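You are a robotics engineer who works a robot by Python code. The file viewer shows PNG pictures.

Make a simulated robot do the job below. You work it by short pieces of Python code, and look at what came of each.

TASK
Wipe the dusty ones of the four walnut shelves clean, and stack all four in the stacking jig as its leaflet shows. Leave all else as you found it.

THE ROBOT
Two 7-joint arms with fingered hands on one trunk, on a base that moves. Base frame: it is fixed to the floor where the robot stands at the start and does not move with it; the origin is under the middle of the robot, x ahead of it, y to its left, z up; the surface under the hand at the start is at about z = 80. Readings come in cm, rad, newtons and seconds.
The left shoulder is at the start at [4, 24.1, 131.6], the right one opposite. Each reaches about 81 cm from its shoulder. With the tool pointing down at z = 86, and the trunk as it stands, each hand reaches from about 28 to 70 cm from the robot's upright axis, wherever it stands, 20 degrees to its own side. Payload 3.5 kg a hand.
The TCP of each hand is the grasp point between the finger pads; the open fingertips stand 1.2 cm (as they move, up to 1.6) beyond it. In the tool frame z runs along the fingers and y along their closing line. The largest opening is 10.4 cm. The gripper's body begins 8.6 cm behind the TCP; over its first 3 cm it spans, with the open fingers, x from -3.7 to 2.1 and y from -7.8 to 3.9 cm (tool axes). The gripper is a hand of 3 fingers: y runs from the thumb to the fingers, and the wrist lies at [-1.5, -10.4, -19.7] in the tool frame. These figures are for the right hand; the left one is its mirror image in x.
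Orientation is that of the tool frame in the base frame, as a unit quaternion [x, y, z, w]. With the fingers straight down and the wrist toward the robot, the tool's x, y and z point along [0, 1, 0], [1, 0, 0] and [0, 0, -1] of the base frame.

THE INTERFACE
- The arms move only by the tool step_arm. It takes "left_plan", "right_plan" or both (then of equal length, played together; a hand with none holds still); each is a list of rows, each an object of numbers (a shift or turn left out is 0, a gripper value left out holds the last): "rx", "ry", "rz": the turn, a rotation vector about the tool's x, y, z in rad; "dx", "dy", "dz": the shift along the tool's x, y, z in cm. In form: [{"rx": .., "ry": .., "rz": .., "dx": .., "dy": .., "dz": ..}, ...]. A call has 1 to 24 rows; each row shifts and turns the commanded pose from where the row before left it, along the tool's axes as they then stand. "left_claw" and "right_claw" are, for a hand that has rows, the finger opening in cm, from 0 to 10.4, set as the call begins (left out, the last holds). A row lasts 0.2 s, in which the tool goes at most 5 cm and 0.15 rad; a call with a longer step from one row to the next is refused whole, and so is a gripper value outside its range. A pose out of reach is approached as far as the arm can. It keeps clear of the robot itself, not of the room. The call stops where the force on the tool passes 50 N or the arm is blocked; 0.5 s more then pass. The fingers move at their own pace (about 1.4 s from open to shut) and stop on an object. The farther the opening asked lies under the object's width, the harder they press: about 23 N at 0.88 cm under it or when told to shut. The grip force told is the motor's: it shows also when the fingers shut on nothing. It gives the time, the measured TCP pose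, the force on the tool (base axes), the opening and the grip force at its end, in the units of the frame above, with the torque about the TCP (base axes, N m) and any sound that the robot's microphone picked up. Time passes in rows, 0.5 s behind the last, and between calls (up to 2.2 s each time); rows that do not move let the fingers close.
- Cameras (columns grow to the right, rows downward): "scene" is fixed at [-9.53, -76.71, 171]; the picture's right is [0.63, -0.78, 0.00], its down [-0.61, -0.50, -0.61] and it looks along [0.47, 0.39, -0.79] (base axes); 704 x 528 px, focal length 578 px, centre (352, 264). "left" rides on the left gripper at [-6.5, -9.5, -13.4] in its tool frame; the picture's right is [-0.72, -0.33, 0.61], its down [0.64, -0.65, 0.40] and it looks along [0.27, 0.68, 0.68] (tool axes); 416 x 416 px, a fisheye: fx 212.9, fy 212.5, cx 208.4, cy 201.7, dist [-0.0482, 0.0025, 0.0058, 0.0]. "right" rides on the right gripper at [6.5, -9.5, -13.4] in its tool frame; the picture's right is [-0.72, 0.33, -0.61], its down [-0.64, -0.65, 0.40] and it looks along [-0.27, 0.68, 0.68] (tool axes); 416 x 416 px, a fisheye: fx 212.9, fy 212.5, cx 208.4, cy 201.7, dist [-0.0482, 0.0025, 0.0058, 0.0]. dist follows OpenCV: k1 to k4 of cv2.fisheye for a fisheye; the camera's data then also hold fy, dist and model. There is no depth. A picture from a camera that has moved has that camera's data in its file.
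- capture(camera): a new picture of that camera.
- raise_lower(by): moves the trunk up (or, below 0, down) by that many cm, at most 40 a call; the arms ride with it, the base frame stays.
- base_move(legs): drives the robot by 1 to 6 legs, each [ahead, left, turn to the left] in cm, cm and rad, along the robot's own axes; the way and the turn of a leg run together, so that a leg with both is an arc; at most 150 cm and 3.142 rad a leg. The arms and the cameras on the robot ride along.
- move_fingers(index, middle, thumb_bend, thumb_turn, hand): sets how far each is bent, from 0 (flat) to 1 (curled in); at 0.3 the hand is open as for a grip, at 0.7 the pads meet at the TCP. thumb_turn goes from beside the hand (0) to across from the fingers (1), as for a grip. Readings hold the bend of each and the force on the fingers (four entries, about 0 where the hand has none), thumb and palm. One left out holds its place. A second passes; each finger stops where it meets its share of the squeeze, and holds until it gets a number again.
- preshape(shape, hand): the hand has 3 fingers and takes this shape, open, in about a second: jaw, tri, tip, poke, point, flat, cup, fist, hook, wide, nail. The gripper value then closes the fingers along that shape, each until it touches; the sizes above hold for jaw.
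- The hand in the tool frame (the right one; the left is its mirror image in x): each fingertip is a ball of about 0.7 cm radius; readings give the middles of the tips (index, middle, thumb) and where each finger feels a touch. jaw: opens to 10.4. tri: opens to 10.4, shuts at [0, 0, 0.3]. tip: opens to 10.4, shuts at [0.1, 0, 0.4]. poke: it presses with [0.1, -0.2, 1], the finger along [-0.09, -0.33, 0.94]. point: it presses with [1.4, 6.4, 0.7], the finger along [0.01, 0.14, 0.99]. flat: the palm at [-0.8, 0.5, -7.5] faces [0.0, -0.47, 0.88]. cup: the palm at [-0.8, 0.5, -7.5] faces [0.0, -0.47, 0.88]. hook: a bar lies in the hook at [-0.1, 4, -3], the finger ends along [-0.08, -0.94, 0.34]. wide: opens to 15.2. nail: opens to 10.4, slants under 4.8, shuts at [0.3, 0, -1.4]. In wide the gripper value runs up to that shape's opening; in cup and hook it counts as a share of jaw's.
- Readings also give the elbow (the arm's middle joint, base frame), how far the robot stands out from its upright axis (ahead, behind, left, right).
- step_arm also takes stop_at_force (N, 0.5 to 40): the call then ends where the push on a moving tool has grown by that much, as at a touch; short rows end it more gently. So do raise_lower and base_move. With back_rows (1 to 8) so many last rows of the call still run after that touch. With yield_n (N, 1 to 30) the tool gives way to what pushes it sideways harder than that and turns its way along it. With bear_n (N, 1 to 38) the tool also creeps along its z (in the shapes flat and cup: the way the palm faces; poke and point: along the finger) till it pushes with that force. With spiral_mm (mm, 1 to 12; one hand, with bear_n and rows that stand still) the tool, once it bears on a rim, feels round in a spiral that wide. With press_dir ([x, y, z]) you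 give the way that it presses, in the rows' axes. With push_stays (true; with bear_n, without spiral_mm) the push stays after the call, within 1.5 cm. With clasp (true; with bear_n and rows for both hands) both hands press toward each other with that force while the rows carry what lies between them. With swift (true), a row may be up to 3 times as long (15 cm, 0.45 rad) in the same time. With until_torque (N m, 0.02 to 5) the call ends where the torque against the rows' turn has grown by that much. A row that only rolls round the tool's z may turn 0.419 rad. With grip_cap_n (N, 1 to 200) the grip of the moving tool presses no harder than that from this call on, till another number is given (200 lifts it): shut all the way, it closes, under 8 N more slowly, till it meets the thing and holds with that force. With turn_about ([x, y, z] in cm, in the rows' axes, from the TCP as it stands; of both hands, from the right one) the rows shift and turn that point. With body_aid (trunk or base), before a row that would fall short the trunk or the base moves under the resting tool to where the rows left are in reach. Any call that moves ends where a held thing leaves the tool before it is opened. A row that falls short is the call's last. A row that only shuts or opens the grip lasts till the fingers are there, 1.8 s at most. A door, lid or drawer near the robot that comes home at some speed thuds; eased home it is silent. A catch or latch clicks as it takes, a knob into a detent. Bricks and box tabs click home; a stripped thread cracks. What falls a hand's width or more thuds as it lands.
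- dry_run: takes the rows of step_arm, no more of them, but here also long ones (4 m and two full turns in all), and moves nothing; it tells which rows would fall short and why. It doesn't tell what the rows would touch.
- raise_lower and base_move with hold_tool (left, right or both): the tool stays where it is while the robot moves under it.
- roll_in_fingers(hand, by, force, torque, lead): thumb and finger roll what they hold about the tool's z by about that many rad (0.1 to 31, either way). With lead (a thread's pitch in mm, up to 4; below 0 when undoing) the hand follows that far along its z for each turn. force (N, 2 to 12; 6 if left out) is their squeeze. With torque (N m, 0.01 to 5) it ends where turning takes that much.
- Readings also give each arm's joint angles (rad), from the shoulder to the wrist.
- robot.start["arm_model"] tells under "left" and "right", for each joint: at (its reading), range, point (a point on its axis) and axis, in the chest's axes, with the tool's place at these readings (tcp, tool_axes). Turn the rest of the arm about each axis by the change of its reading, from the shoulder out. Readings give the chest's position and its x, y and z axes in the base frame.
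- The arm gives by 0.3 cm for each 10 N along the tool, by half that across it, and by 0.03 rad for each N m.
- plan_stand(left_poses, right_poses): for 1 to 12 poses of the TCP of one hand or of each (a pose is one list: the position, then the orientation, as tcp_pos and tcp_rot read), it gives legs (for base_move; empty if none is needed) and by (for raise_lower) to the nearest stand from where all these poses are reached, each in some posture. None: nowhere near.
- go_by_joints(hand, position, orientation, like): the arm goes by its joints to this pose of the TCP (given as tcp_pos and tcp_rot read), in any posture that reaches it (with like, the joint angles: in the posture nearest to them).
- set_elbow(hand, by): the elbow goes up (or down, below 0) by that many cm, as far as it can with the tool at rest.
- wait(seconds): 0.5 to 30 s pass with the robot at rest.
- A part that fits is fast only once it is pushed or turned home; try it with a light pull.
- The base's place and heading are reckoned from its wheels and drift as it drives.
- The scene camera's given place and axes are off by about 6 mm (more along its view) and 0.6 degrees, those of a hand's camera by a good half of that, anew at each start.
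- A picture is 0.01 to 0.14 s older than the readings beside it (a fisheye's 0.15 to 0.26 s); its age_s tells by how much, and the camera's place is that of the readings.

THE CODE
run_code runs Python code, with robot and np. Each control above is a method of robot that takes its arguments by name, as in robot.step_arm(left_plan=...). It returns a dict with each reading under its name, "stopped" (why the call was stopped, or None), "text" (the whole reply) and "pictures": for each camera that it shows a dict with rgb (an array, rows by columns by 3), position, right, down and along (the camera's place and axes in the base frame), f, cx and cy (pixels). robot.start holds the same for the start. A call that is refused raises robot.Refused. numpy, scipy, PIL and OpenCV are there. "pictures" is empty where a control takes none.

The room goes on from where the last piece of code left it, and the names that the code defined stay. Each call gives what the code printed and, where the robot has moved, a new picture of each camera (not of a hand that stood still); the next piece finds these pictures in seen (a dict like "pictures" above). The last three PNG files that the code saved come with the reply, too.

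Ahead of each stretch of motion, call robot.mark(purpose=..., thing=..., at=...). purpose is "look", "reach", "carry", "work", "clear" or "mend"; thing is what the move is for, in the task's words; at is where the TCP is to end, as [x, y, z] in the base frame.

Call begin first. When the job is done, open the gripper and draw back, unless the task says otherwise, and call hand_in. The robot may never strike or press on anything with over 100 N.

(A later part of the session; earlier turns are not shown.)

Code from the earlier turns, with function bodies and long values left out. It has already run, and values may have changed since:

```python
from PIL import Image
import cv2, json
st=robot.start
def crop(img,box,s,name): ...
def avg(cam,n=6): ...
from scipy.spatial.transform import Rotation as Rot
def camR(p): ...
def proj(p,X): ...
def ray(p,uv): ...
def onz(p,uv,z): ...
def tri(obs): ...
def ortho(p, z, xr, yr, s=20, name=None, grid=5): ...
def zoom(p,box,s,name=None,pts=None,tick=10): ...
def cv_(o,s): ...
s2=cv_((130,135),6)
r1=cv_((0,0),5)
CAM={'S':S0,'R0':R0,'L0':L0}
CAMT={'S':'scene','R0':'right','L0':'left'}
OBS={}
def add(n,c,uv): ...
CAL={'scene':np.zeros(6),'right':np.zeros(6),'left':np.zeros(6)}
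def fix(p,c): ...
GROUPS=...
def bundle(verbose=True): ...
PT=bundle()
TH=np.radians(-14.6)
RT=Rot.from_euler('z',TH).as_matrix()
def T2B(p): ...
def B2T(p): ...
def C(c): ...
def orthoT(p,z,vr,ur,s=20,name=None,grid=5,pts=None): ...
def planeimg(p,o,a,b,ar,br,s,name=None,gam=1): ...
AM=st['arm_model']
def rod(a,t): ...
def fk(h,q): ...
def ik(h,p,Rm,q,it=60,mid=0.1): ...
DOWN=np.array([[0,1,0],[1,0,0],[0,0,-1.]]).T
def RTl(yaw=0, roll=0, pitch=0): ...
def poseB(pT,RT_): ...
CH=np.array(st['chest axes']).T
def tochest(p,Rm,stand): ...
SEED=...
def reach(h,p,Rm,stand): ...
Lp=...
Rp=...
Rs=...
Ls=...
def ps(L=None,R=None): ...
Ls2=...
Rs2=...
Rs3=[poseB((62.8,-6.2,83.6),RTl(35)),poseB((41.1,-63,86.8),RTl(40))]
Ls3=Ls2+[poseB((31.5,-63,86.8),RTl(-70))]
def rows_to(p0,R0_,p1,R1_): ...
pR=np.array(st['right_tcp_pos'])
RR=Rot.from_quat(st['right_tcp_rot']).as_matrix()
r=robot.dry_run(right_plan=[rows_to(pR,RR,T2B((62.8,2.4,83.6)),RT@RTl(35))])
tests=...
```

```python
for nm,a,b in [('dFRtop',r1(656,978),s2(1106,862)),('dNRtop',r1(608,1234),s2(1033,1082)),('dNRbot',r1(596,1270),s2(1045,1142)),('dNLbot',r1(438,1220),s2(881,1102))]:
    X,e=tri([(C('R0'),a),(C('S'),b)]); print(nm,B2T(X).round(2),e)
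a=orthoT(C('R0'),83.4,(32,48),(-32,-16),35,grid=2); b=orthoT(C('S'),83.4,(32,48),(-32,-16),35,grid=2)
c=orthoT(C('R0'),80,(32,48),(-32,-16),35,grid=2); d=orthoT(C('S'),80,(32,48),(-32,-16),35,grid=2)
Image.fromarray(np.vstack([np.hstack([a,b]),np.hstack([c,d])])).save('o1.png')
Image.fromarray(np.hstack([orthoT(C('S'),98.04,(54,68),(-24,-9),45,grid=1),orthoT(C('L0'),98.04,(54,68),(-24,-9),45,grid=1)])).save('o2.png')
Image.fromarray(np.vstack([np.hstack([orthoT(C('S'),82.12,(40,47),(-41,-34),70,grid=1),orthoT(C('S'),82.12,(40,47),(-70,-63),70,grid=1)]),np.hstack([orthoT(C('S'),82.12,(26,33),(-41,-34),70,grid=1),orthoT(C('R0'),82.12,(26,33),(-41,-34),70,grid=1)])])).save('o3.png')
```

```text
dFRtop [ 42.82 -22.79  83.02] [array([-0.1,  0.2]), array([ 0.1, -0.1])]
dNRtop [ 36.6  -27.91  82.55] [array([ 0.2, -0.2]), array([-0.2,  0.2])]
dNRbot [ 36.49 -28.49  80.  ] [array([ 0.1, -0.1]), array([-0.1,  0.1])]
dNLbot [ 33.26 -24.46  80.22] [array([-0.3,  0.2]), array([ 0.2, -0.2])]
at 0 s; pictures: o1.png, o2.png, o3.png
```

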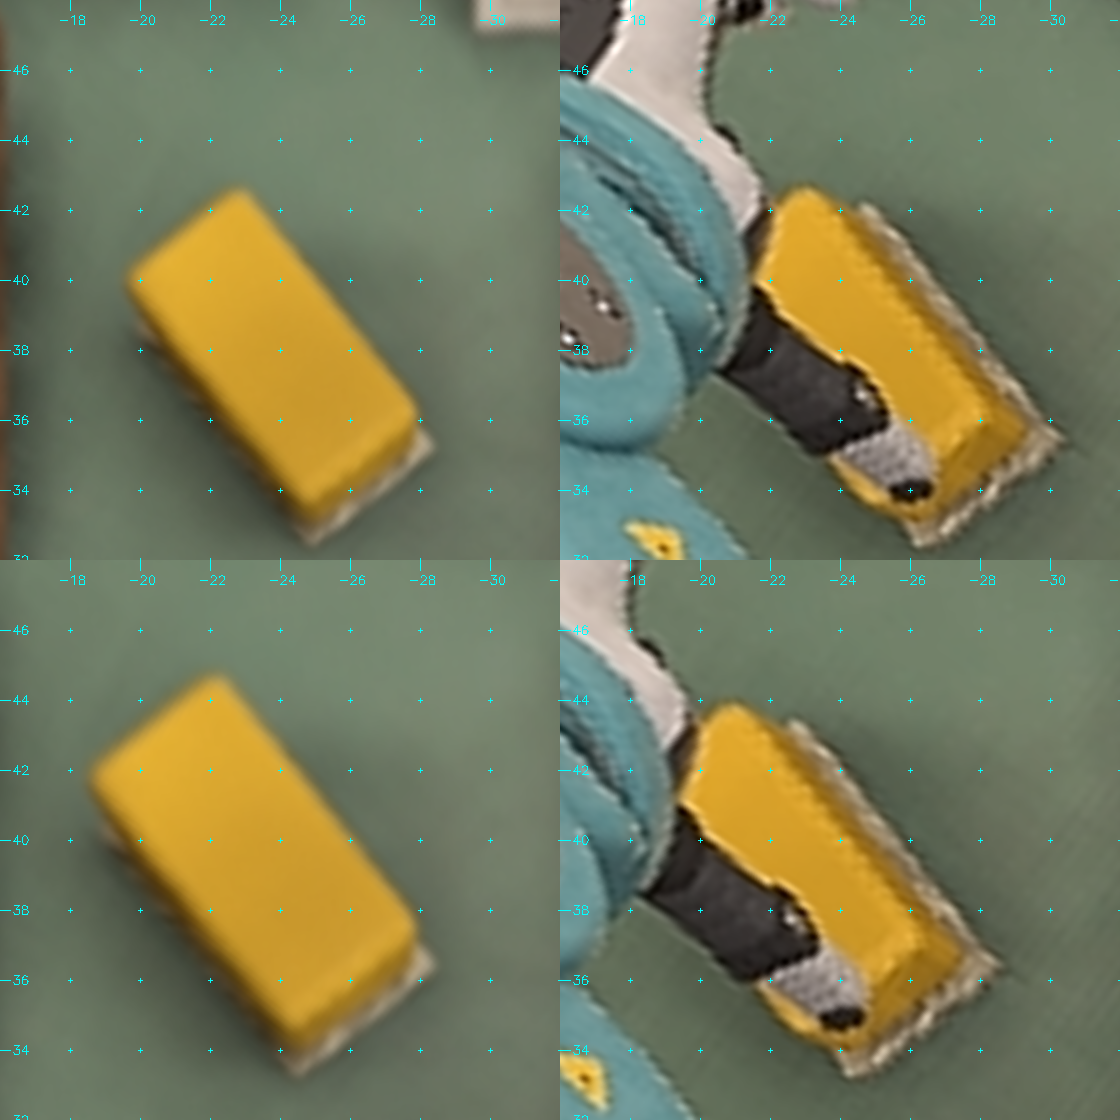

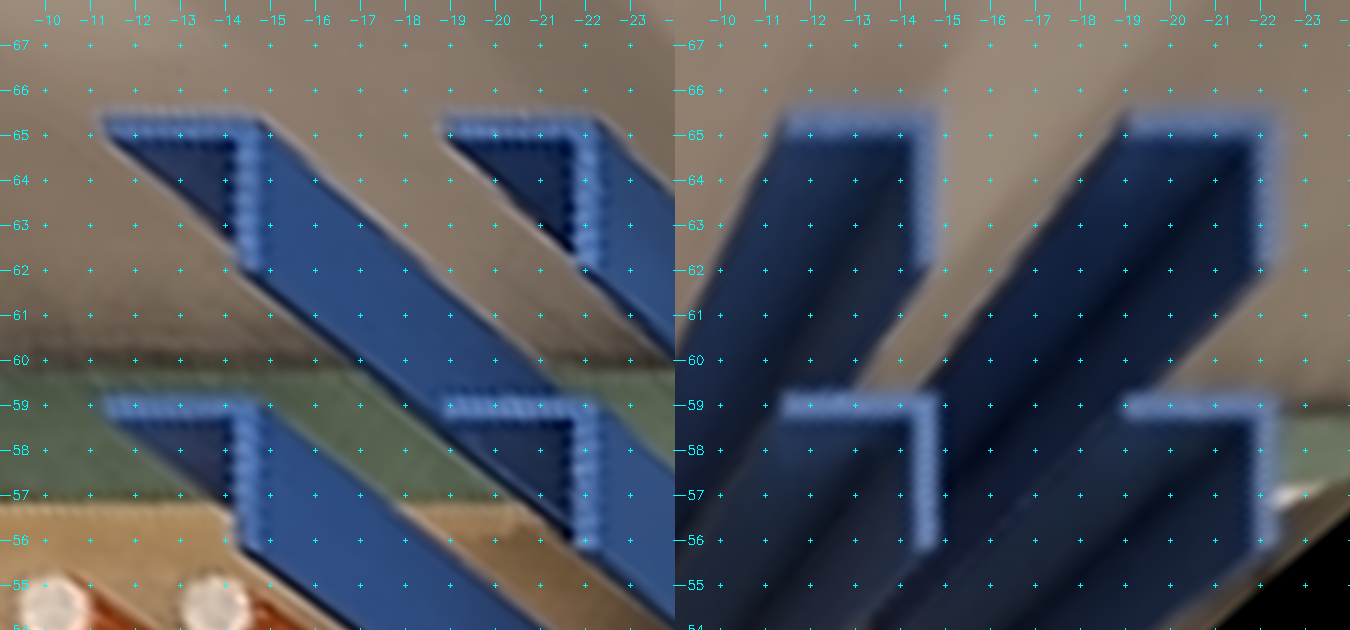

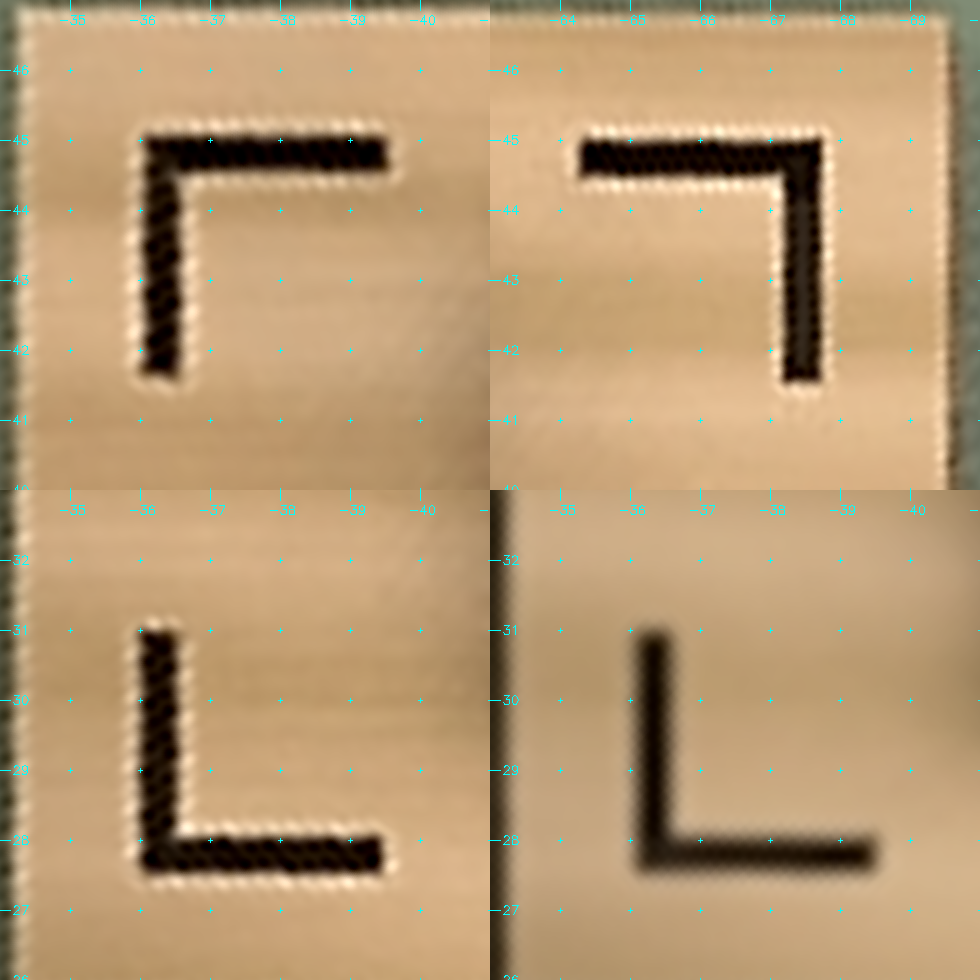

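```python
from scipy.spatial.transform import Slerp
ST=dict(st)
OFF=np.zeros(3)   # odometry correction: world = Rz(th)*reported + (x,y), in base axes
def Roff(o=None):
    o=OFF if o is None else o; return Rot.from_euler('z',o[2]).as_matrix()
def rep2T(p,o=None):
    o=OFF if o is None else o; return B2T(np.asarray(p,float)@Roff(o).T+np.r_[o[:2],0])
def T2rep(p): return (T2B(p)-np.r_[OFF[:2],0])@Roff()
def upd(r):
    for k,v in r.items():
        if k!='pictures': ST[k]=v
    return r
def pose(h):
    return rep2T(ST[h+'_tcp_pos']), RT.T@Roff()@Rot.from_quat(ST[h+'_tcp_rot']).as_matrix()
def ypr(R):
    return Rot.from_matrix(R@DOWN.T).as_euler('ZXY',degrees=True)*[1,1,-1]
def force(h): return np.array(ST[h+'_ft_force'])@Roff().T@RT
def show(h=None):
    for hh in ([h] if h else ['left','right']):
        p,R=pose(hh)
        print(hh,p.round(2),'ypr',ypr(R).round(1),'F',force(hh).round(1),'Tq',ST[hh+'_wrist_torque'],'open',ST[hh+'_opening'],'grip',ST[hh+'_finger_force'],'ff',ST[hh+'_finger forces'])
        print('    q',ST[hh+'_joint angles'],'elbow',rep2T(ST[hh+'_elbow']).round(1))
    print('    stopped:',ST['stopped'],'t',ST['clock'],[l for l in ST['text'].split('\n') if any(w in l for w in ('sound','heard','short','click','thud','spiral','sank','touch'))])
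def dense(wps,blend=3.):
    # wps: [(p,R)...]; corners rounded; returns dense samples
    P_=[np.array(w[0],float) for w in wps]; sl=Slerp(np.arange(len(wps)),Rot.from_matrix([w[1] for w in wps]))
    Q=[np.r_[P_[i],i] for i in range(len(wps))]; pts=[Q[0]]
    for i in range(1,len(Q)-1):
        la=np.linalg.norm(P_[i]-P_[i-1]); lb=np.linalg.norm(P_[i+1]-P_[i]); b=wps[i][2] if len(wps[i])>2 else blend
        A=Q[i]+(Q[i-1]-Q[i])*min(.5,b/max(la,1e-6)); B_=Q[i]+(Q[i+1]-Q[i])*min(.5,b/max(lb,1e-6))
        pts+=list(np.linspace(pts[-1],A,40)[1:])
        for t in np.linspace(0,1,30)[1:]: pts.append((1-t)**2*A+2*t*(1-t)*Q[i]+t*t*B_)
    pts+=list(np.linspace(pts[-1],Q[-1],40)[1:]); pts=np.array(pts)
    return pts,sl
def sample(wps,v=4.,w=.13,n=None,blend=3.,ease=(1,1)):
    pts,sl=dense(wps,blend); Rs=sl(np.clip(pts[:,3],0,len(wps)-1))
    c=np.maximum(np.linalg.norm(np.diff(pts[:,:3],axis=0),axis=1)/v,(Rs[1:]*Rs[:-1].inv()).magnitude()/w)+1e-9
    s=np.r_[0,np.cumsum(c)]
    def prof(n):
        k=np.arange(n); return np.minimum(1,np.minimum((k+1)/2.5 if ease[0] else 1+0*k,(n-k)/3. if ease[1] else 1+0*k))
    if n is None:
        n=1
        while prof(n).sum()<s[-1]: n+=1
    ss=np.r_[np.cumsum(prof(n))]/prof(n).sum()*s[-1]
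    X=np.stack([np.interp(ss,s,pts[:,j]) for j in range(4)],1)
    return [(x[:3],sl(np.clip(x[3],0,len(wps)-1)).as_matrix()) for x in X]
def torows(p0,R0_,S):
    rows=[]
    for p,R in S:
        rows.append({k:float(round(x,5)) for k,x in rows_to(p0,R0_,p,R).items()}); p0,R0_=p,R
    return rows
def plans(v=4.,w=.13,blend=3.,n=None,ease=(1,1),**wp):
    full={h:[pose(h)]+list(W) for h,W in wp.items()}
    if n is None: n=max(len(sample(W,v,w,None,blend,ease)) for W in full.values())
    SS={h:sample(W,v,w,n,blend,ease) for h,W in full.items()}
    return {h+'_plan':torows(*pose(h),SS[h]) for h in SS},SS
def dry(pl):
    n=len(list(pl.values())[0])
    if n>24:
        k=int(np.ceil(n/24)); q={}
        for key,rows in pl.items():
            p=np.zeros(3);R=np.eye(3);S=[]
            for r in rows:
                p=p+R@[r.get('dx',0),r.get('dy',0),r.get('dz',0)]; R=R@Rot.from_rotvec([r.get('rx',0),r.get('ry',0),r.get('rz',0)]).as_matrix(); S.append((p,R))
            S=S[::-1][::k][::-1]; q[key]=torows(np.zeros(3),np.eye(3),S)
        pl=q
    t=robot.dry_run(**pl)['text']; return t
def run(pl,**kw):
    n=len(list(pl.values())[0]); k=int(np.ceil(n/24)); m=int(np.ceil(n/k))
    for i in range(0,n,m):
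        r=upd(robot.step_arm(**{a:b[i:i+m] for a,b in pl.items()},**kw))
        if r['stopped']: print('STOPPED',r['stopped']); break
    return r
def go(left=None,right=None,v=4.,w=.13,blend=3.,n=None,hold=0,check=True,ease=(1,1),**kw):
    wp={h:W for h,W in (('left',left),('right',right)) if W is not None}
    pl,SS=plans(v,w,blend,n,ease,**wp)
    if check:
        t=dry(pl)
        if 'every row is in reach' not in t: raise RuntimeError(t)
    for k in pl: pl[k]+=[{'dx':0.}]*hold
    return run(pl,**kw)
def mark(purpose,thing,at): robot.mark(purpose=purpose,thing=thing,at=[float(round(x,1)) for x in T2rep(at)])
DUST=np.array([38.3,-23.6,82.4]); DYAW=-50.2
LWAIT=(np.array([35,24.,97]),RTl(0,-35))
pl,SS=plans(left=[((42,19,106),RTl(8,-15)),LWAIT],right=[(DUST+[0,0,6.5],RTl(DYAW))])
print(len(pl['left_plan']),dry(pl))
p,R=SS['right'][-1]; print(T2B(p+R@np.array([0.55,5.83,.3])))
show()
```

```text
11 every row is in reach
left fingertips at the last pose, as now bent (base frame): [[45.3, 12.3, 97.1], [45.7, 13.6, 96.0], [34.1, 15.8, 96.9]]
right fingertips at the last pose, as now bent (base frame): [[34.2, -37.5, 88.6], [32.7, -38.4, 88.5], [28.7, -27.2, 88.7]]
[ 34.09437252 -37.53315595  88.6       ]
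left [ 46.37   9.57 111.92] ypr [14.6  0.1  0.1] F [0.1 0.2 0.3] Tq [0.01, -0.02, 0.01] open 10.38 grip 0.1 ff [0.0, 0.1, 0.1, 0.0, 0.1, 0.1]
    q [0.852, -0.18, -0.726, 1.772, -0.037, -2.004, 0.728] elbow [ 21.4  23.  112.7]
right [ 36.45 -32.04  97.3 ] ypr [14.8  0.2  0. ] F [-0.2 -0.1 -0.7] Tq [0.01, -0.01, -0.03] open 10.36 grip 0.0 ff [0.0, 0.1, 0.1, 0.0, 0.0, 0.1]
    q [-0.883, 0.794, 0.616, 2.41, 0.754, -0.981, 0.318] elbow [  1.3 -47.8 117.9]
    stopped: None t 0.0 []
at 0 s; pictures: scene
```

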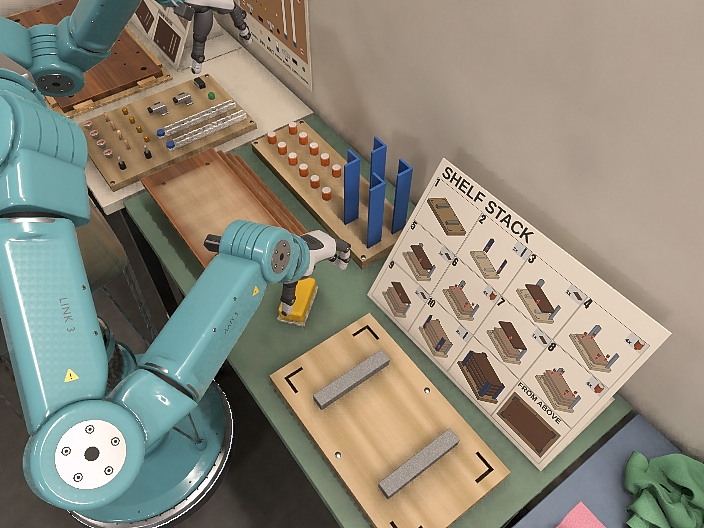

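```python
mark('reach','duster',DUST)
go(left=[((42,19,106),RTl(8,-15)),LWAIT],right=[(DUST+[0,0,5.5],RTl(DYAW))],right_claw=6.8,left_claw=6.0)
show(); print(ST['text'])
def snap(tag,cams=('scene','right','left'),n=4):
    for c in cams:
        k={'scene':'S','right':'R','left':'L'}[c]+str(tag); CAM[k]=avg(c,n); CAMT[k]=c; CAM[k]['state']={a:b for a,b in ST.items() if a not in('arm_model',)}; CAM[k]['off']=OFF.copy()
snap(1)
```

```text
left [34.94 24.18 97.02] ypr [  0.1 -35.3   0.2] F [-0.   0.1  0.2] Tq [0.02, -0.03, -0.02] open 6.0 grip 0.0 ff [0.0, 0.0, 0.0, 0.0, 0.0, 0.0]
    q [0.112, 0.63, -0.284, 2.044, 0.991, -1.047, 0.422] elbow [ -2.7  41.8 106.9]
right [ 38.44 -23.68  87.98] ypr [-50.1   0.1   0.1] F [0.9 0.3 0.3] Tq [0.01, -0.03, 0.03] open 6.65 grip 0.1 ff [0.1, 0.0, 0.0, 0.1, 0.0, 0.0]
    q [-0.223, 0.216, -0.147, 2.176, -0.469, -1.689, 1.25] elbow [  6.3 -29.4 102.4]
    stopped: None t 2.8 []
clock: 2.8
left_tcp_pos: [39.91, 14.59, 97.02]
left_tcp_rot: [0.753, 0.584, -0.239, 0.187]
left_ft_force: [0.0, 0.1, 0.2]
left_wrist_torque: [0.02, -0.03, -0.02]
left_opening: 6.0
left_finger_force: 0.0
left_shape: jaw
left_bend: [0.47, 0.47, 0.47, 1.0]
left_finger forces: [0.0, 0.0, 0.0, 0.0, 0.0, 0.0]
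left_fingertips: [[-0.61, 3.64, 0.4], [1.13, 3.66, 0.44], [0.05, -3.82, 0.29]]
left_joint angles: [0.112, 0.63, -0.284, 2.044, 0.991, -1.047, 0.422]
left_elbow: [7.96, 41.09, 106.9]
right_tcp_pos: [31.23, -32.61, 87.98]
right_tcp_rot: [0.976, 0.219, 0.001, 0.001]
right_ft_force: [1.0, 0.1, 0.3]
right_wrist_torque: [0.01, -0.03, 0.03]
right_opening: 6.65
right_finger_force: 0.1
right_shape: jaw
right_bend: [0.44, 0.44, 0.45, 0.99]
right_finger forces: [0.1, 0.0, 0.0, 0.1, 0.0, 0.0]
right_fingertips: [[0.59, 4.04, 0.42], [-1.15, 4.2, 0.36], [-0.02, -4.18, 0.32]]
right_joint angles: [-0.223, 0.216, -0.147, 2.176, -0.469, -1.689, 1.25]
right_elbow: [-1.28, -30.03, 102.41]
left joints allow a turn about the tool's z of: [3.316, -2.443]
right joints allow a turn about the tool's z of: [0.698, -1.745]
trunk travel left (down, up): [-41.1, 34.3]
robot x, y, heading: [0.14, 0.25, -0.001]
stands out: [47.4, 24.0, 48.6, 39.8]
chest position: [2.04, 0.03, 131.64]
chest axes: [[0.9984, 0.0, -0.056], [0.0, 1.0, 0.0001], [0.056, -0.0001, 0.9984]]
at 3 s; pictures: scene, right, left
```

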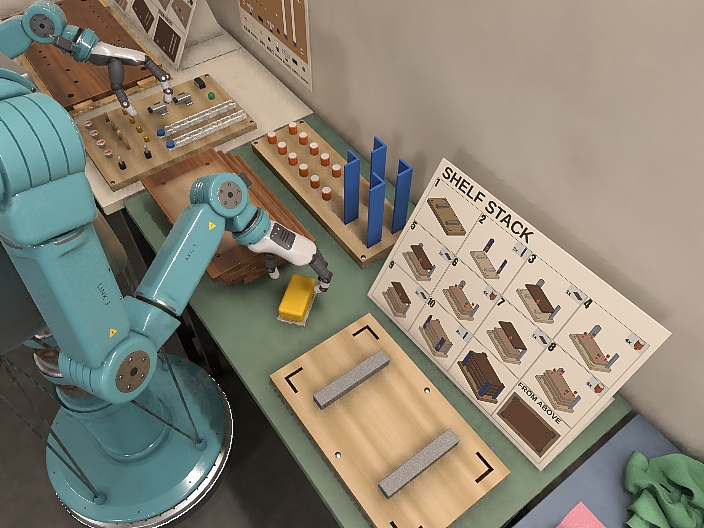

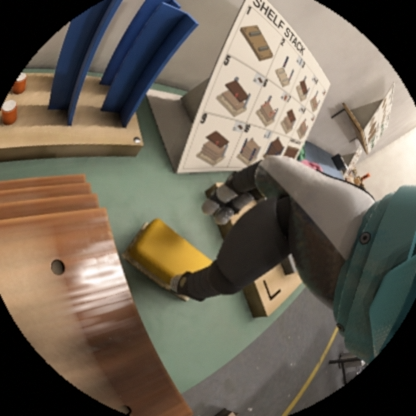

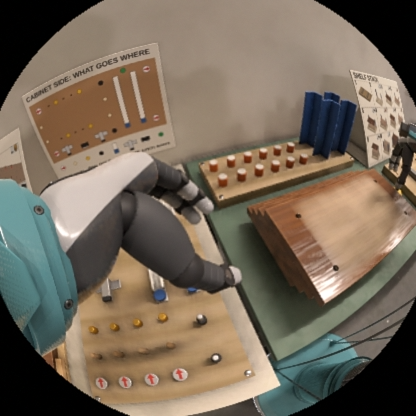

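```python
def C(c):
    p=fix(CAM[c],CAL[CAMT[c]]); o=CAM[c].get('off')
    if o is not None and CAMT[c]!='scene':
        Ro=Roff(o); p['position']=Ro@p['position']+np.r_[o[:2],0]
        for k in ('right','down','along'): p[k]=Ro@p[k]
    return p
allP=np.array(list(PT.values()))
zoom(CAM['R1'],(0,0,320,330),4,'r1.png',proj(C('R1'),allP),20)
zoom(CAM['L1'],(180,80,416,320),5.5,'l1.png',proj(C('L1'),allP),20)
tips=[np.array(ST[h+'_tcp_pos'])+Rot.from_quat(ST[h+'_tcp_rot']).apply(t) for h in ('left','right') for t in ST[h+'_fingertips']]
Image.fromarray(np.vstack([zoom(CAM['S1'],(80,40,200,130),8,None,proj(C('S1'),np.array(tips))),zoom(CAM['S1'],(230,215,350,305),8,None,proj(C('S1'),np.array(tips)))])).save('s1.png')
```

```text
at 3 s; pictures: r1.png, l1.png, s1.png
```

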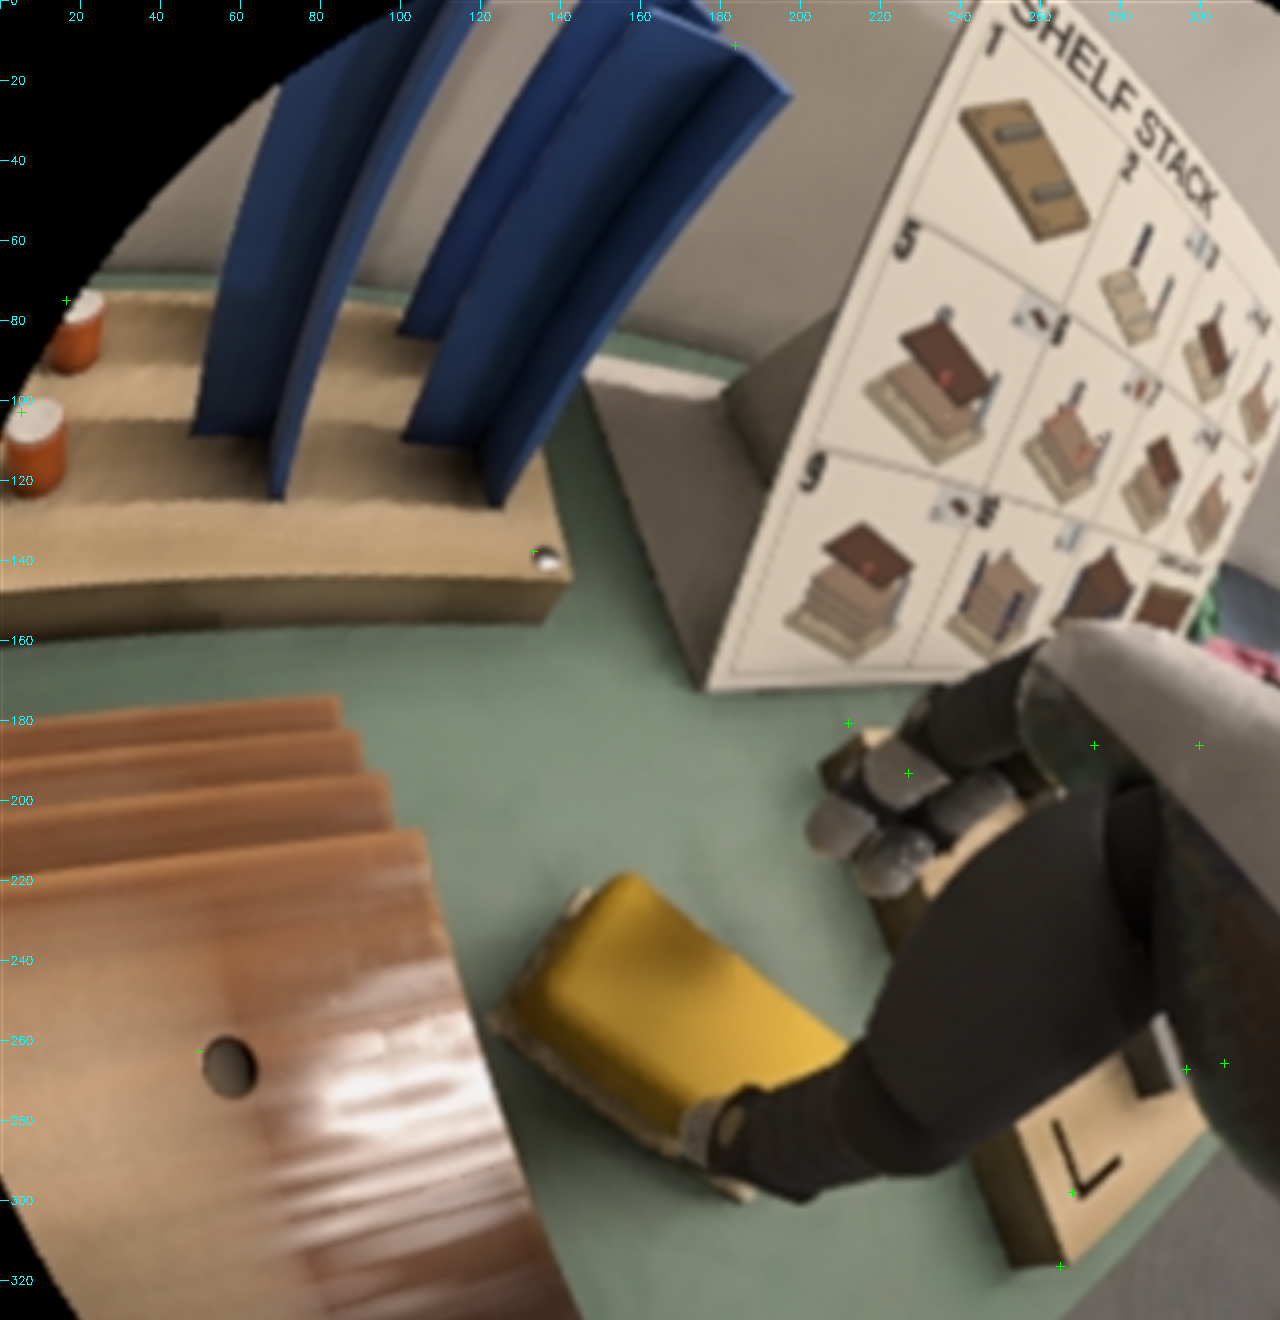

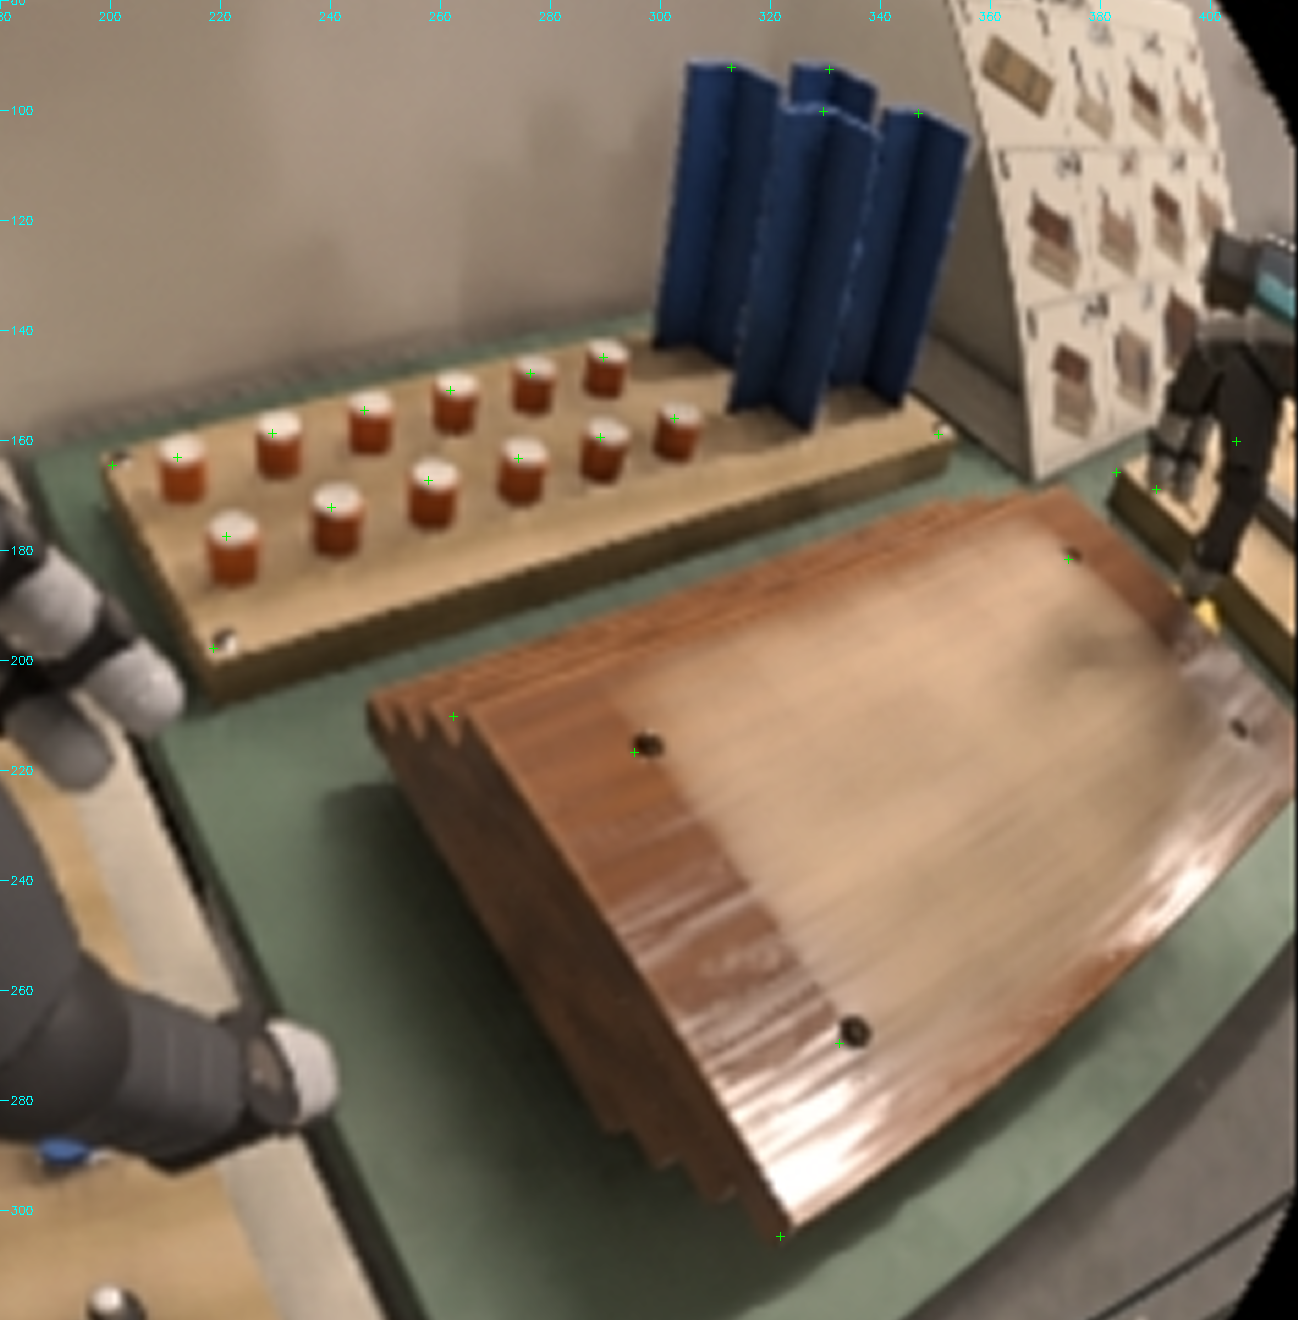

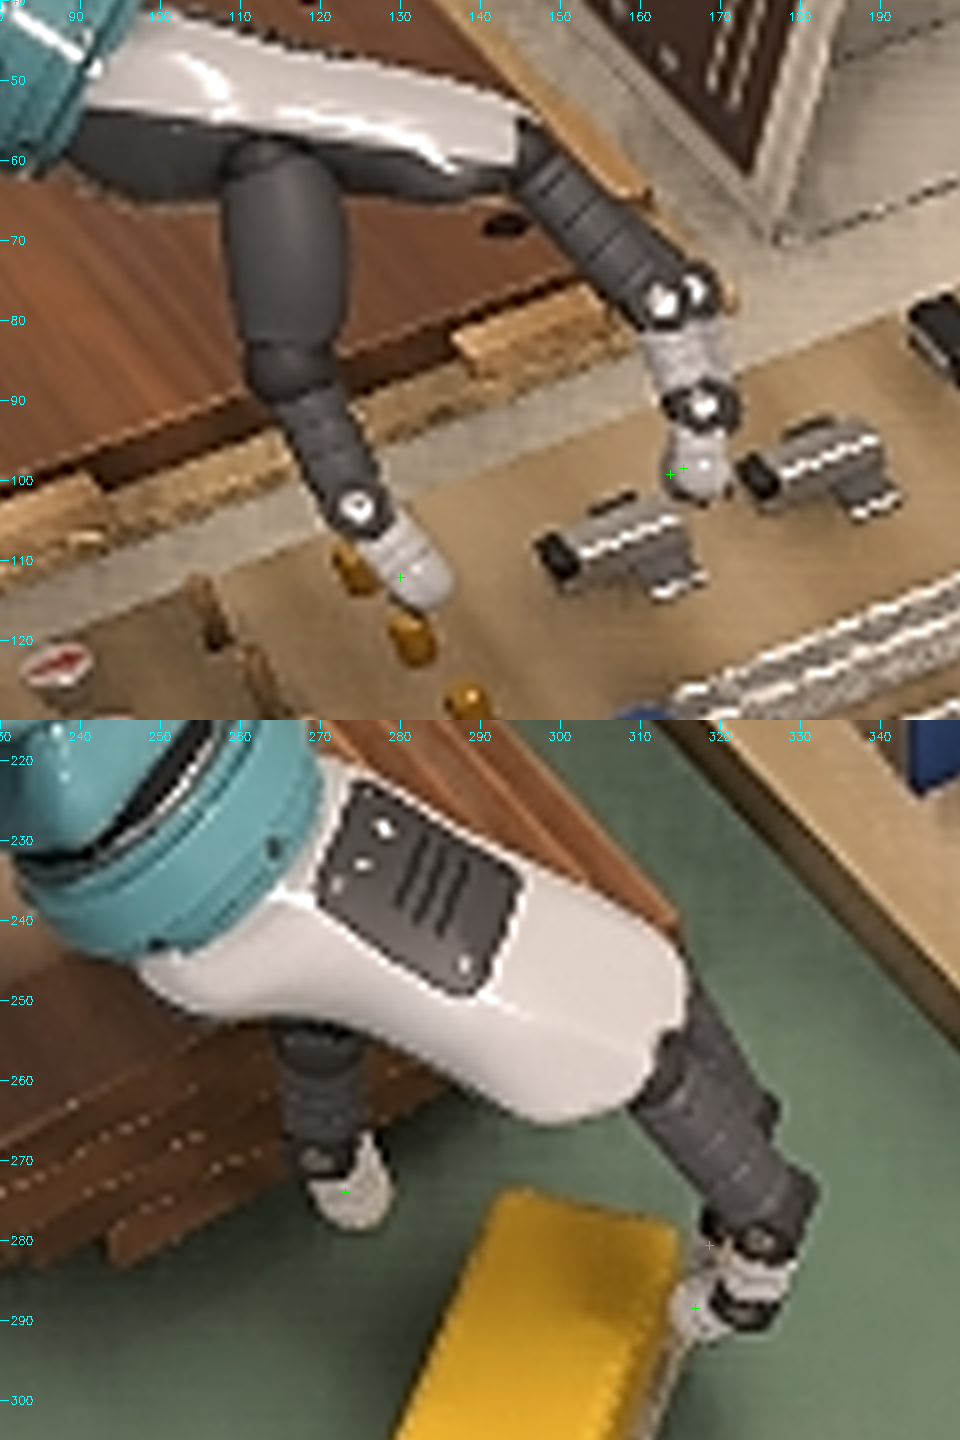

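```python
def patch(p,c,half,s=30):
    n=int(half*s); k=np.arange(-n,n+1)/s
    U_,V_=np.meshgrid(c[1]-k,c[0]-k); uv=proj(p,T2B(np.stack([V_,U_,np.full_like(V_,c[2])],-1))).astype(np.float32)
    return cv2.remap(p['rgb'],uv[...,0],uv[...,1],cv2.INTER_CUBIC).astype(np.float32),uv
def tmpl(fn,half,s=30,blur=.07):
    n=int(half*s); k=np.arange(-n,n+1)/s; U_,V_=np.meshgrid(-k,-k)
    return cv2.GaussianBlur(fn(V_,U_).astype(np.float32),(0,0),blur*s)
def Lmask(sv,su,t=.5,L=3.5):   # origin = centre of the corner square; legs run to sv, su
    return lambda V,U:(((abs(V)<t/2)&(U*su>-t/2)&(U*su<L-t/2))|((abs(U)<t/2)&(V*sv>-t/2)&(V*sv<L-t/2)))
LS={'jFL':(-1,-1),'jFR':(-1,1),'jNL':(1,-1),'jNR':(1,1)}
def match(p,c,kind,search=.7,s=30):
    c=np.array(c,float); cc=c.copy()
    if kind=='hole': half=.7; T=tmpl(lambda V,U:-1.*(np.hypot(V,U)<.41),half); ch=lambda a:a[...,0]
    elif kind=='top': half=1.1; T=tmpl(lambda V,U:1.*(np.hypot(V,U)<.8),half); ch=lambda a:np.minimum(a[...,2],160)
    else:
        sv,su=LS[kind]; o=np.array([1.5*sv,1.5*su,0]); cc=c+o; half=2.2; f=Lmask(sv,su); T=tmpl(lambda V,U:-1.*f(V+o[0],U+o[1]),half); ch=lambda a:a[...,0]
    a,uv=patch(p,cc,half+search,s)
    m=cv2.matchTemplate(np.ascontiguousarray(ch(a)),T,cv2.TM_CCOEFF_NORMED); i,j=np.unravel_index(m.argmax(),m.shape); sc=m[i,j]
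    if not(0<i<m.shape[0]-1 and 0<j<m.shape[1]-1): return c,-1
    di=.5*(m[i-1,j]-m[i+1,j])/(m[i-1,j]-2*sc+m[i+1,j]); dj=.5*(m[i,j-1]-m[i,j+1])/(m[i,j-1]-2*sc+m[i,j+1])
    return c-np.array([(i+di-(m.shape[0]-1)/2)/s,(j+dj-(m.shape[1]-1)/2)/s,0]),float(sc)
def kind_of(n): return 'hole' if n[0]=='h' else 'top' if n[0] in 'NF' else n if n in LS else None
def auto(c,names,thr=.8,search=.7):
    p=C(c); out=[]
    for n in names:
        k=kind_of(n)
        if k is None: continue
        X=PT[n]; uv=proj(p,X); H_,W_=p['rgb'].shape[:2]
        if not(4<uv[0]<W_-4 and 4<uv[1]<H_-4) or (X-p['position'])@p['along']<0: continue
        q,sc=match(p,B2T(X),k,search)
        if sc>thr: add(n,c,proj(p,T2B(q))); out.append('%s(%.2f %.2f s%.2f)'%(n,*(q-B2T(X))[:2],sc))
        else: OBS.get(n,{}).pop(c,None) if False else None
    print(c,' '.join(out))
PT['hNR']=T2B((29.66,-11.73,88.7)); PT['jNR']=T2B((27.8,-67.5,82.12)); GROUPS[3]+=['hNR','cFR']; GROUPS[4]+=['jNR']
q1=cv_((0,0),4); q2=cv_((180,80),5.5)
for n,a in dict(tNR=(546,558),pC=(741,47),jcNL=(1070,1265),jcFL=(866,730),cFR=(422,829)).items(): add(n,'R1',q1(*a))
add('cFR','R0',r1(574,697))
for n,a in dict(tNL=(225,640),tFL=(121,460),tNR=(943,429),cFL=(468,706),cNL=(791,1229),pA=(826,102),pB=(732,62),pC=(922,107),pD=(832,63)).items(): add(n,'L1',q2(*a))
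for c in ['S','R0','L0','R1','L1']: auto(c,list(PT),.8,.9)
PT=bundle(False)
for n in PT: print(n,B2T(PT[n]).round(2))
```

```text
S N3(0.03 -0.01 s0.81) N4(-0.01 -0.04 s0.83) N5(-0.06 -0.03 s0.83) F4(0.01 0.01 s0.80) hFL(-0.07 0.03 s0.91) jFL(0.02 0.06 s0.97) jNL(-0.02 0.07 s0.97) jFR(-0.02 0.06 s0.96)
R0 N1(0.23 0.18 s0.86) N2(0.14 0.16 s0.81) N3(0.14 0.10 s0.84) N4(0.13 0.06 s0.88) N5(0.10 0.03 s0.84) F1(0.24 0.18 s0.81) F4(0.20 0.08 s0.85) F5(0.15 0.10 s0.90) hFL(0.07 0.20 s0.90) hFR(0.01 -0.07 s0.93) jNL(-0.01 -0.00 s0.98) jFR(-0.10 0.12 s0.88) hNR(-0.00 -0.05 s0.90) jNR(-0.13 0.14 s0.92)
L0 N3(0.15 -0.04 s0.83) N4(0.14 -0.07 s0.81) N5(0.05 -0.08 s0.84) F4(0.20 -0.08 s0.82) F5(0.11 -0.05 s0.84) hFL(-0.02 0.06 s0.91)
R1 hFR(-0.29 -0.48 s0.92) jNL(-0.29 -0.46 s0.95)
L1 N0(0.39 -0.47 s0.87) N1(0.43 -0.50 s0.83) N2(0.37 -0.57 s0.83) N3(0.41 -0.62 s0.87) N4(0.38 -0.69 s0.87) N5(0.37 -0.69 s0.84) F2(0.51 -0.65 s0.84) F3(0.50 -0.67 s0.83) F4(0.56 -0.69 s0.90) F5(0.53 -0.67 s0.83) hFL(0.05 -0.44 s0.94) hNL(0.02 -0.55 s0.93) hFR(0.08 -0.72 s0.84) hNR(0.08 -0.57 s0.86)
S rms 0.18 worst pC 0.71
R0 rms 0.2 worst N0 0.57
L0 rms 0.2 worst pC 0.48
R1 rms 0.33 worst pC 0.69
L1 rms 0.19 worst pA 0.6
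scene [ 0.14 -0.24  0.03] [-0.81  0.52 -0.22]
right [ 0.16 -0.07 -0.59] [ 0.06 -0.09  0.27]
left [ 0.04  0.14 -0.28] [-0.45  0.13 -0.25]
N0 [56.56 15.13 84.69]
N1 [56.6  10.85 84.7 ]
N2 [56.63  6.58 84.7 ]
N3 [56.66  2.3  84.7 ]
N4 [56.66 -2.   84.7 ]
N5 [56.66 -6.29 84.7 ]
F0 [62.07 15.07 84.7 ]
F1 [62.14 10.88 84.7 ]
F2 [62.16  6.6  84.7 ]
F3 [62.17  2.31 84.7 ]
F4 [62.26 -1.99 84.7 ]
F5 [62.29 -6.27 84.7 ]
pA [ 58.7  -14.73  98.36]
pB [ 64.91 -14.68  98.33]
pC [ 58.7  -22.14  98.35]
pD [ 64.87 -22.22  98.35]
tNR [ 53.2  -23.5   82.53]
tNL [53.27 16.92 82.54]
tFL [65.64 16.92 82.53]
hFL [38.88 10.29 89.12]
hNL [29.27 10.25 89.13]
hFR [ 38.82 -11.92  89.12]
cFL [42.01 14.09 89.12]
cNL [26.11 14.25 89.1 ]
jFL [ 44.34 -36.34  82.69]
jNL [ 27.46 -36.32  82.69]
jFR [ 44.38 -67.3   82.69]
jsF [ 44.93 -51.8   82.68]
jsN [ 26.94 -51.83  82.69]
jcFL [ 46.42 -34.33  82.71]
jcNL [ 25.39 -34.28  82.69]
b1N [ 28.99 -44.54  84.39]
b2N [ 28.89 -61.47  84.37]
cFR [ 41.95 -15.81  89.13]
hNR [ 29.27 -11.88  89.12]
at 3 s; pictures: none, as the robot has not moved
```

```python
D={}
for nm,a,b in [('dFRtop',r1(656,978),s2(1106,862)),('dNRbot',r1(596,1270),s2(1045,1142)),('dNLbot',r1(438,1220),s2(881,1102))]:
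    X,e=tri([(C('R0'),a),(C('S'),b)]); D[nm]=B2T(X); print(nm,B2T(X).round(2),e)
FRb=B2T(onz(C('S'),s2(1127,905),80.6)); print(FRb,B2T(onz(C('R1'),q1(487,1018),80.7)),B2T(onz(C('R1'),q1(744,1203),80.6)))
DUST=np.r_[((FRb+D['dNLbot'])/2)[:2],82.85]; print(DUST)
go(right=[(DUST,RTl(DYAW))],v=3)
show('right')
upd(robot.step_arm(right_plan=[{'dx':0}],right_claw=0)); show('right'); print(ST['right_fingertips']); print(ST['text'])
```

```text
dFRtop [ 42.38 -22.83  83.49] [array([-0.1,  0.1]), array([ 0. , -0.1])]
dNRbot [ 36.09 -28.54  80.51] [array([ 0.1, -0.2]), array([-0.1,  0.1])]
dNLbot [ 32.86 -24.54  80.74] [array([-0.2,  0.2]), array([ 0.2, -0.2])]
[ 43.01206093 -22.85515202  80.6       ] [ 39.89633961 -18.91680061  80.7       ] [ 32.90687192 -24.39145887  80.6       ]
[ 37.93716215 -23.69561709  82.85      ]
right [ 37.75 -23.66  82.74] ypr [-50.6   0.1   0.2] F [-0.7 -0.7  0.8] Tq [0.05, -0.01, -0.03] open 6.65 grip 0.2 ff [0.1, 0.0, 0.0, 0.1, 0.0, 0.0]
    q [-0.262, 0.192, -0.157, 2.018, -0.503, -1.525, 1.344] elbow [  5.  -29.3 102.4]
    stopped: None t 4.2 []
right [ 37.76 -23.66  82.77] ypr [-50.6   0.1   0.2] F [-0.7  0.4  0.8] Tq [0.01, 0.02, 0.02] open 4.0 grip 22.9 ff [4.0, 2.2, 0.1, 0.1, 6.5, 0.0]
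    q [-0.26, 0.192, -0.157, 2.019, -0.503, -1.527, 1.344] elbow [  5.  -29.3 102.4]
    stopped: None t 5.7 ['right_touch: [[0.61, 2.25, 0.41], [-1.12, 2.11, 0.39], [-0.02, -2.42, 0.28]]']
[[0.61, 2.7, 0.41], [-1.08, 2.74, 0.39], [0.01, -2.88, 0.28]]
clock: 5.7
left_tcp_pos: [39.92, 14.58, 97.03]
left_tcp_rot: [0.753, 0.585, -0.239, 0.186]
left_ft_force: [-0.6, -0.5, 0.7]
left_mean force: [0.02, 0.03, -0.15]
left_wrist_torque: [-0.02, 0.0, 0.01]
left_opening: 6.0
left_finger_force: 0.1
left_shape: jaw
left_bend: [0.47, 0.47, 0.47, 1.0]
left_finger forces: [0.1, 0.1, 0.1, 0.0, 0.0, 0.0]
left_fingertips: [[-0.61, 3.64, 0.4], [1.13, 3.66, 0.44], [0.05, -3.82, 0.29]]
left_joint angles: [0.113, 0.63, -0.284, 2.046, 0.988, -1.049, 0.424]
left_elbow: [8.2, 41.53, 106.91]
right_tcp_pos: [30.58, -32.41, 82.77]
right_tcp_rot: [0.977, 0.215, 0.001, 0.002]
right_ft_force: [-0.6, 0.6, 0.8]
right_mean force: [-0.16, 0.15, 0.06]
right_wrist_torque: [0.01, 0.02, 0.02]
right_opening: 4.0
right_finger_force: 22.9
right_shape: jaw
right_bend: [0.55, 0.55, 0.54, 1.0]
right_finger forces: [4.0, 2.2, 0.1, 0.1, 6.5, 0.0]
right_fingertips: [[0.61, 2.7, 0.41], [-1.08, 2.74, 0.39], [0.01, -2.88, 0.28]]
right_touch: [[0.61, 2.25, 0.41], [-1.12, 2.11, 0.39], [-0.02, -2.42, 0.28]]
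right_joint angles: [-0.26, 0.192, -0.157, 2.019, -0.503, -1.527, 1.344]
right_elbow: [-2.58, -29.6, 102.35]
right joints allow a turn about the tool's z of: [0.698, -1.745]
trunk travel left (down, up): [-41.1, 34.3]
robot x, y, heading: [0.14, 0.25, -0.001]
stands out: [47.4, 24.0, 48.6, 38.9]
chest position: [2.05, 0.05, 131.64]
chest axes: [[0.9984, 0.0, -0.056], [0.0, 1.0, 0.0], [0.056, 0.0, 0.9984]]
at 6 s; pictures: scene, right
```

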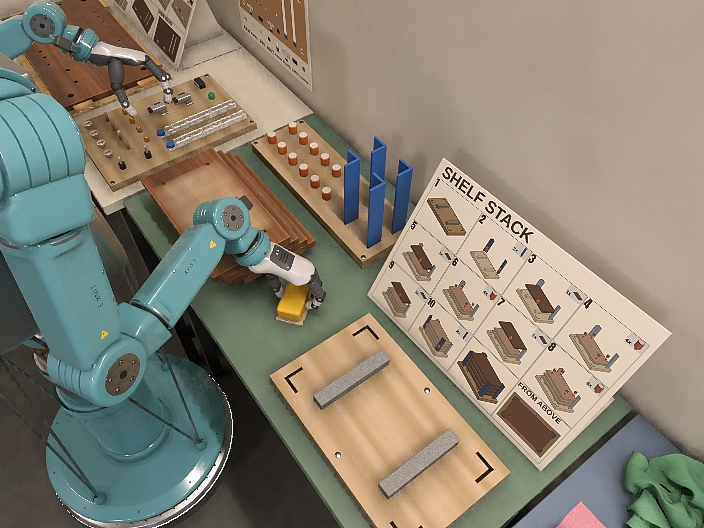

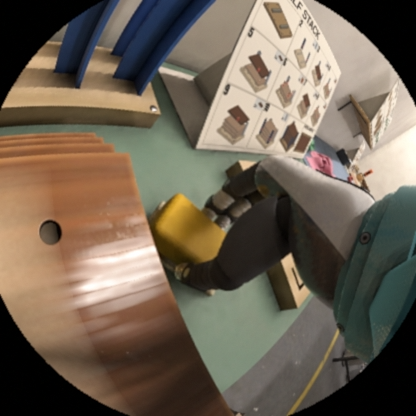

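```python
snap(2,('right',))
DUSTG=pose('right')
CMD={'left':None,'right':None}
def cpose(h): return CMD[h] if CMD[h] is not None else pose(h)
def plans(v=4.,w=.13,blend=3.,n=None,ease=(1,1),**wp):
    full={h:[cpose(h)]+list(W) for h,W in wp.items()}
    if n is None: n=max(len(sample(W,v,w,None,blend,ease)) for W in full.values())
    SS={h:sample(W,v,w,n,blend,ease) for h,W in full.items()}
    return {h+'_plan':torows(*cpose(h),SS[h]) for h in SS},SS
def go(left=None,right=None,v=4.,w=.13,blend=3.,n=None,hold=0,pre=0,check=True,ease=(1,1),**kw):
    wp={h:W for h,W in (('left',left),('right',right)) if W is not None}
    pl,SS=plans(v,w,blend,n,ease,**wp)
    if check:
        t=dry(pl)
        if 'every row is in reach' not in t: raise RuntimeError(t)
    for k in pl: pl[k]=[{'dx':0.}]*pre+pl[k]+[{'dx':0.}]*hold
    r=run(pl,**kw)
    for h in SS:
        ok=(not r['stopped']) and 'bear_n' not in kw and 'yield_n' not in kw and np.linalg.norm(SS[h][-1][0]-pose(h)[0])<.5
        CMD[h]=SS[h][-1] if ok else None
    return r
CMD['left']=LWAIT
R0_=RTl(0)
W=[(DUSTG[0]+[0,0,10.5],RTl(-40),5),((39.5,-11,93.8),R0_,2),((39.5,-11,91.8),R0_)]
z=91.35
W2=[((39.5,9.5,z),R0_),((35.9,9.5,z),R0_),((35.9,-11,z),R0_),((32.25,-11,z),R0_),((32.25,9.5,z),R0_),((28.6,9.5,z),R0_),((28.6,-11,z),R0_)]
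pl,SS=plans(right=W+W2); print(dry(pl))
```

```text
right hand would fall short: row 13, 14, 15, 16 (row 13: the arm would meet the robot's body; short by 1.8 cm and 0.0 rad; another posture of the arm reaches the last pose; with body_aid the robot looks for a place from which the rows are in reach)
right fingertips at the last pose, as now bent (base frame): [[27.8, -18.0, 90.9], [27.4, -19.6, 90.9], [22.2, -17.2, 91.1]]
at 6 s; pictures: scene
```

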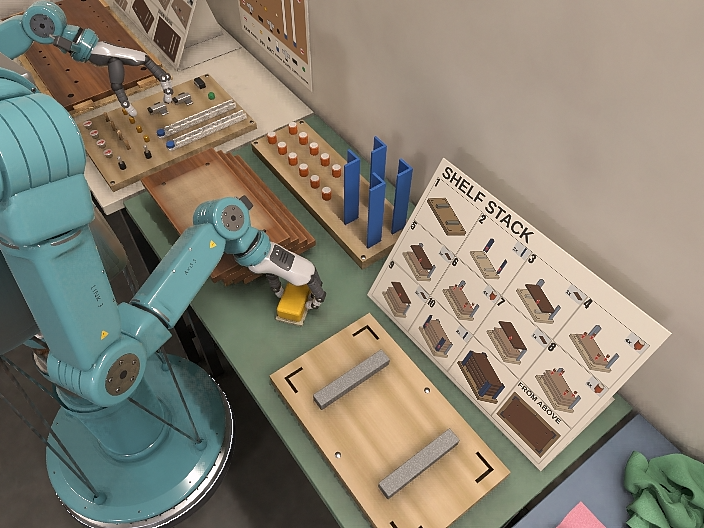

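```python
for y,vs in [(30,(39.5,35.9,32.25,28.6)),(60,(38,34,30)),(90,(37.7,30.4))]:
    R_=RTl(y); W=[(DUSTG[0]+[0,0,10.5],RTl(-40),5),((vs[0],-11,93.8),R_,2),((vs[0],-11,91.8),R_)]
    W2=[]; us=[-11,9.5]
    for v_ in vs: W2+=[((v_,us[0],z),R_),((v_,us[1],z),R_)]; us=us[::-1]
    pl,SS=plans(right=W+W2[1:]); print(y,dry(pl).split('\n')[0])
```

```text
30 every row is in reach
60 every row is in reach
90 every row is in reach
at 6 s; pictures: scene
```

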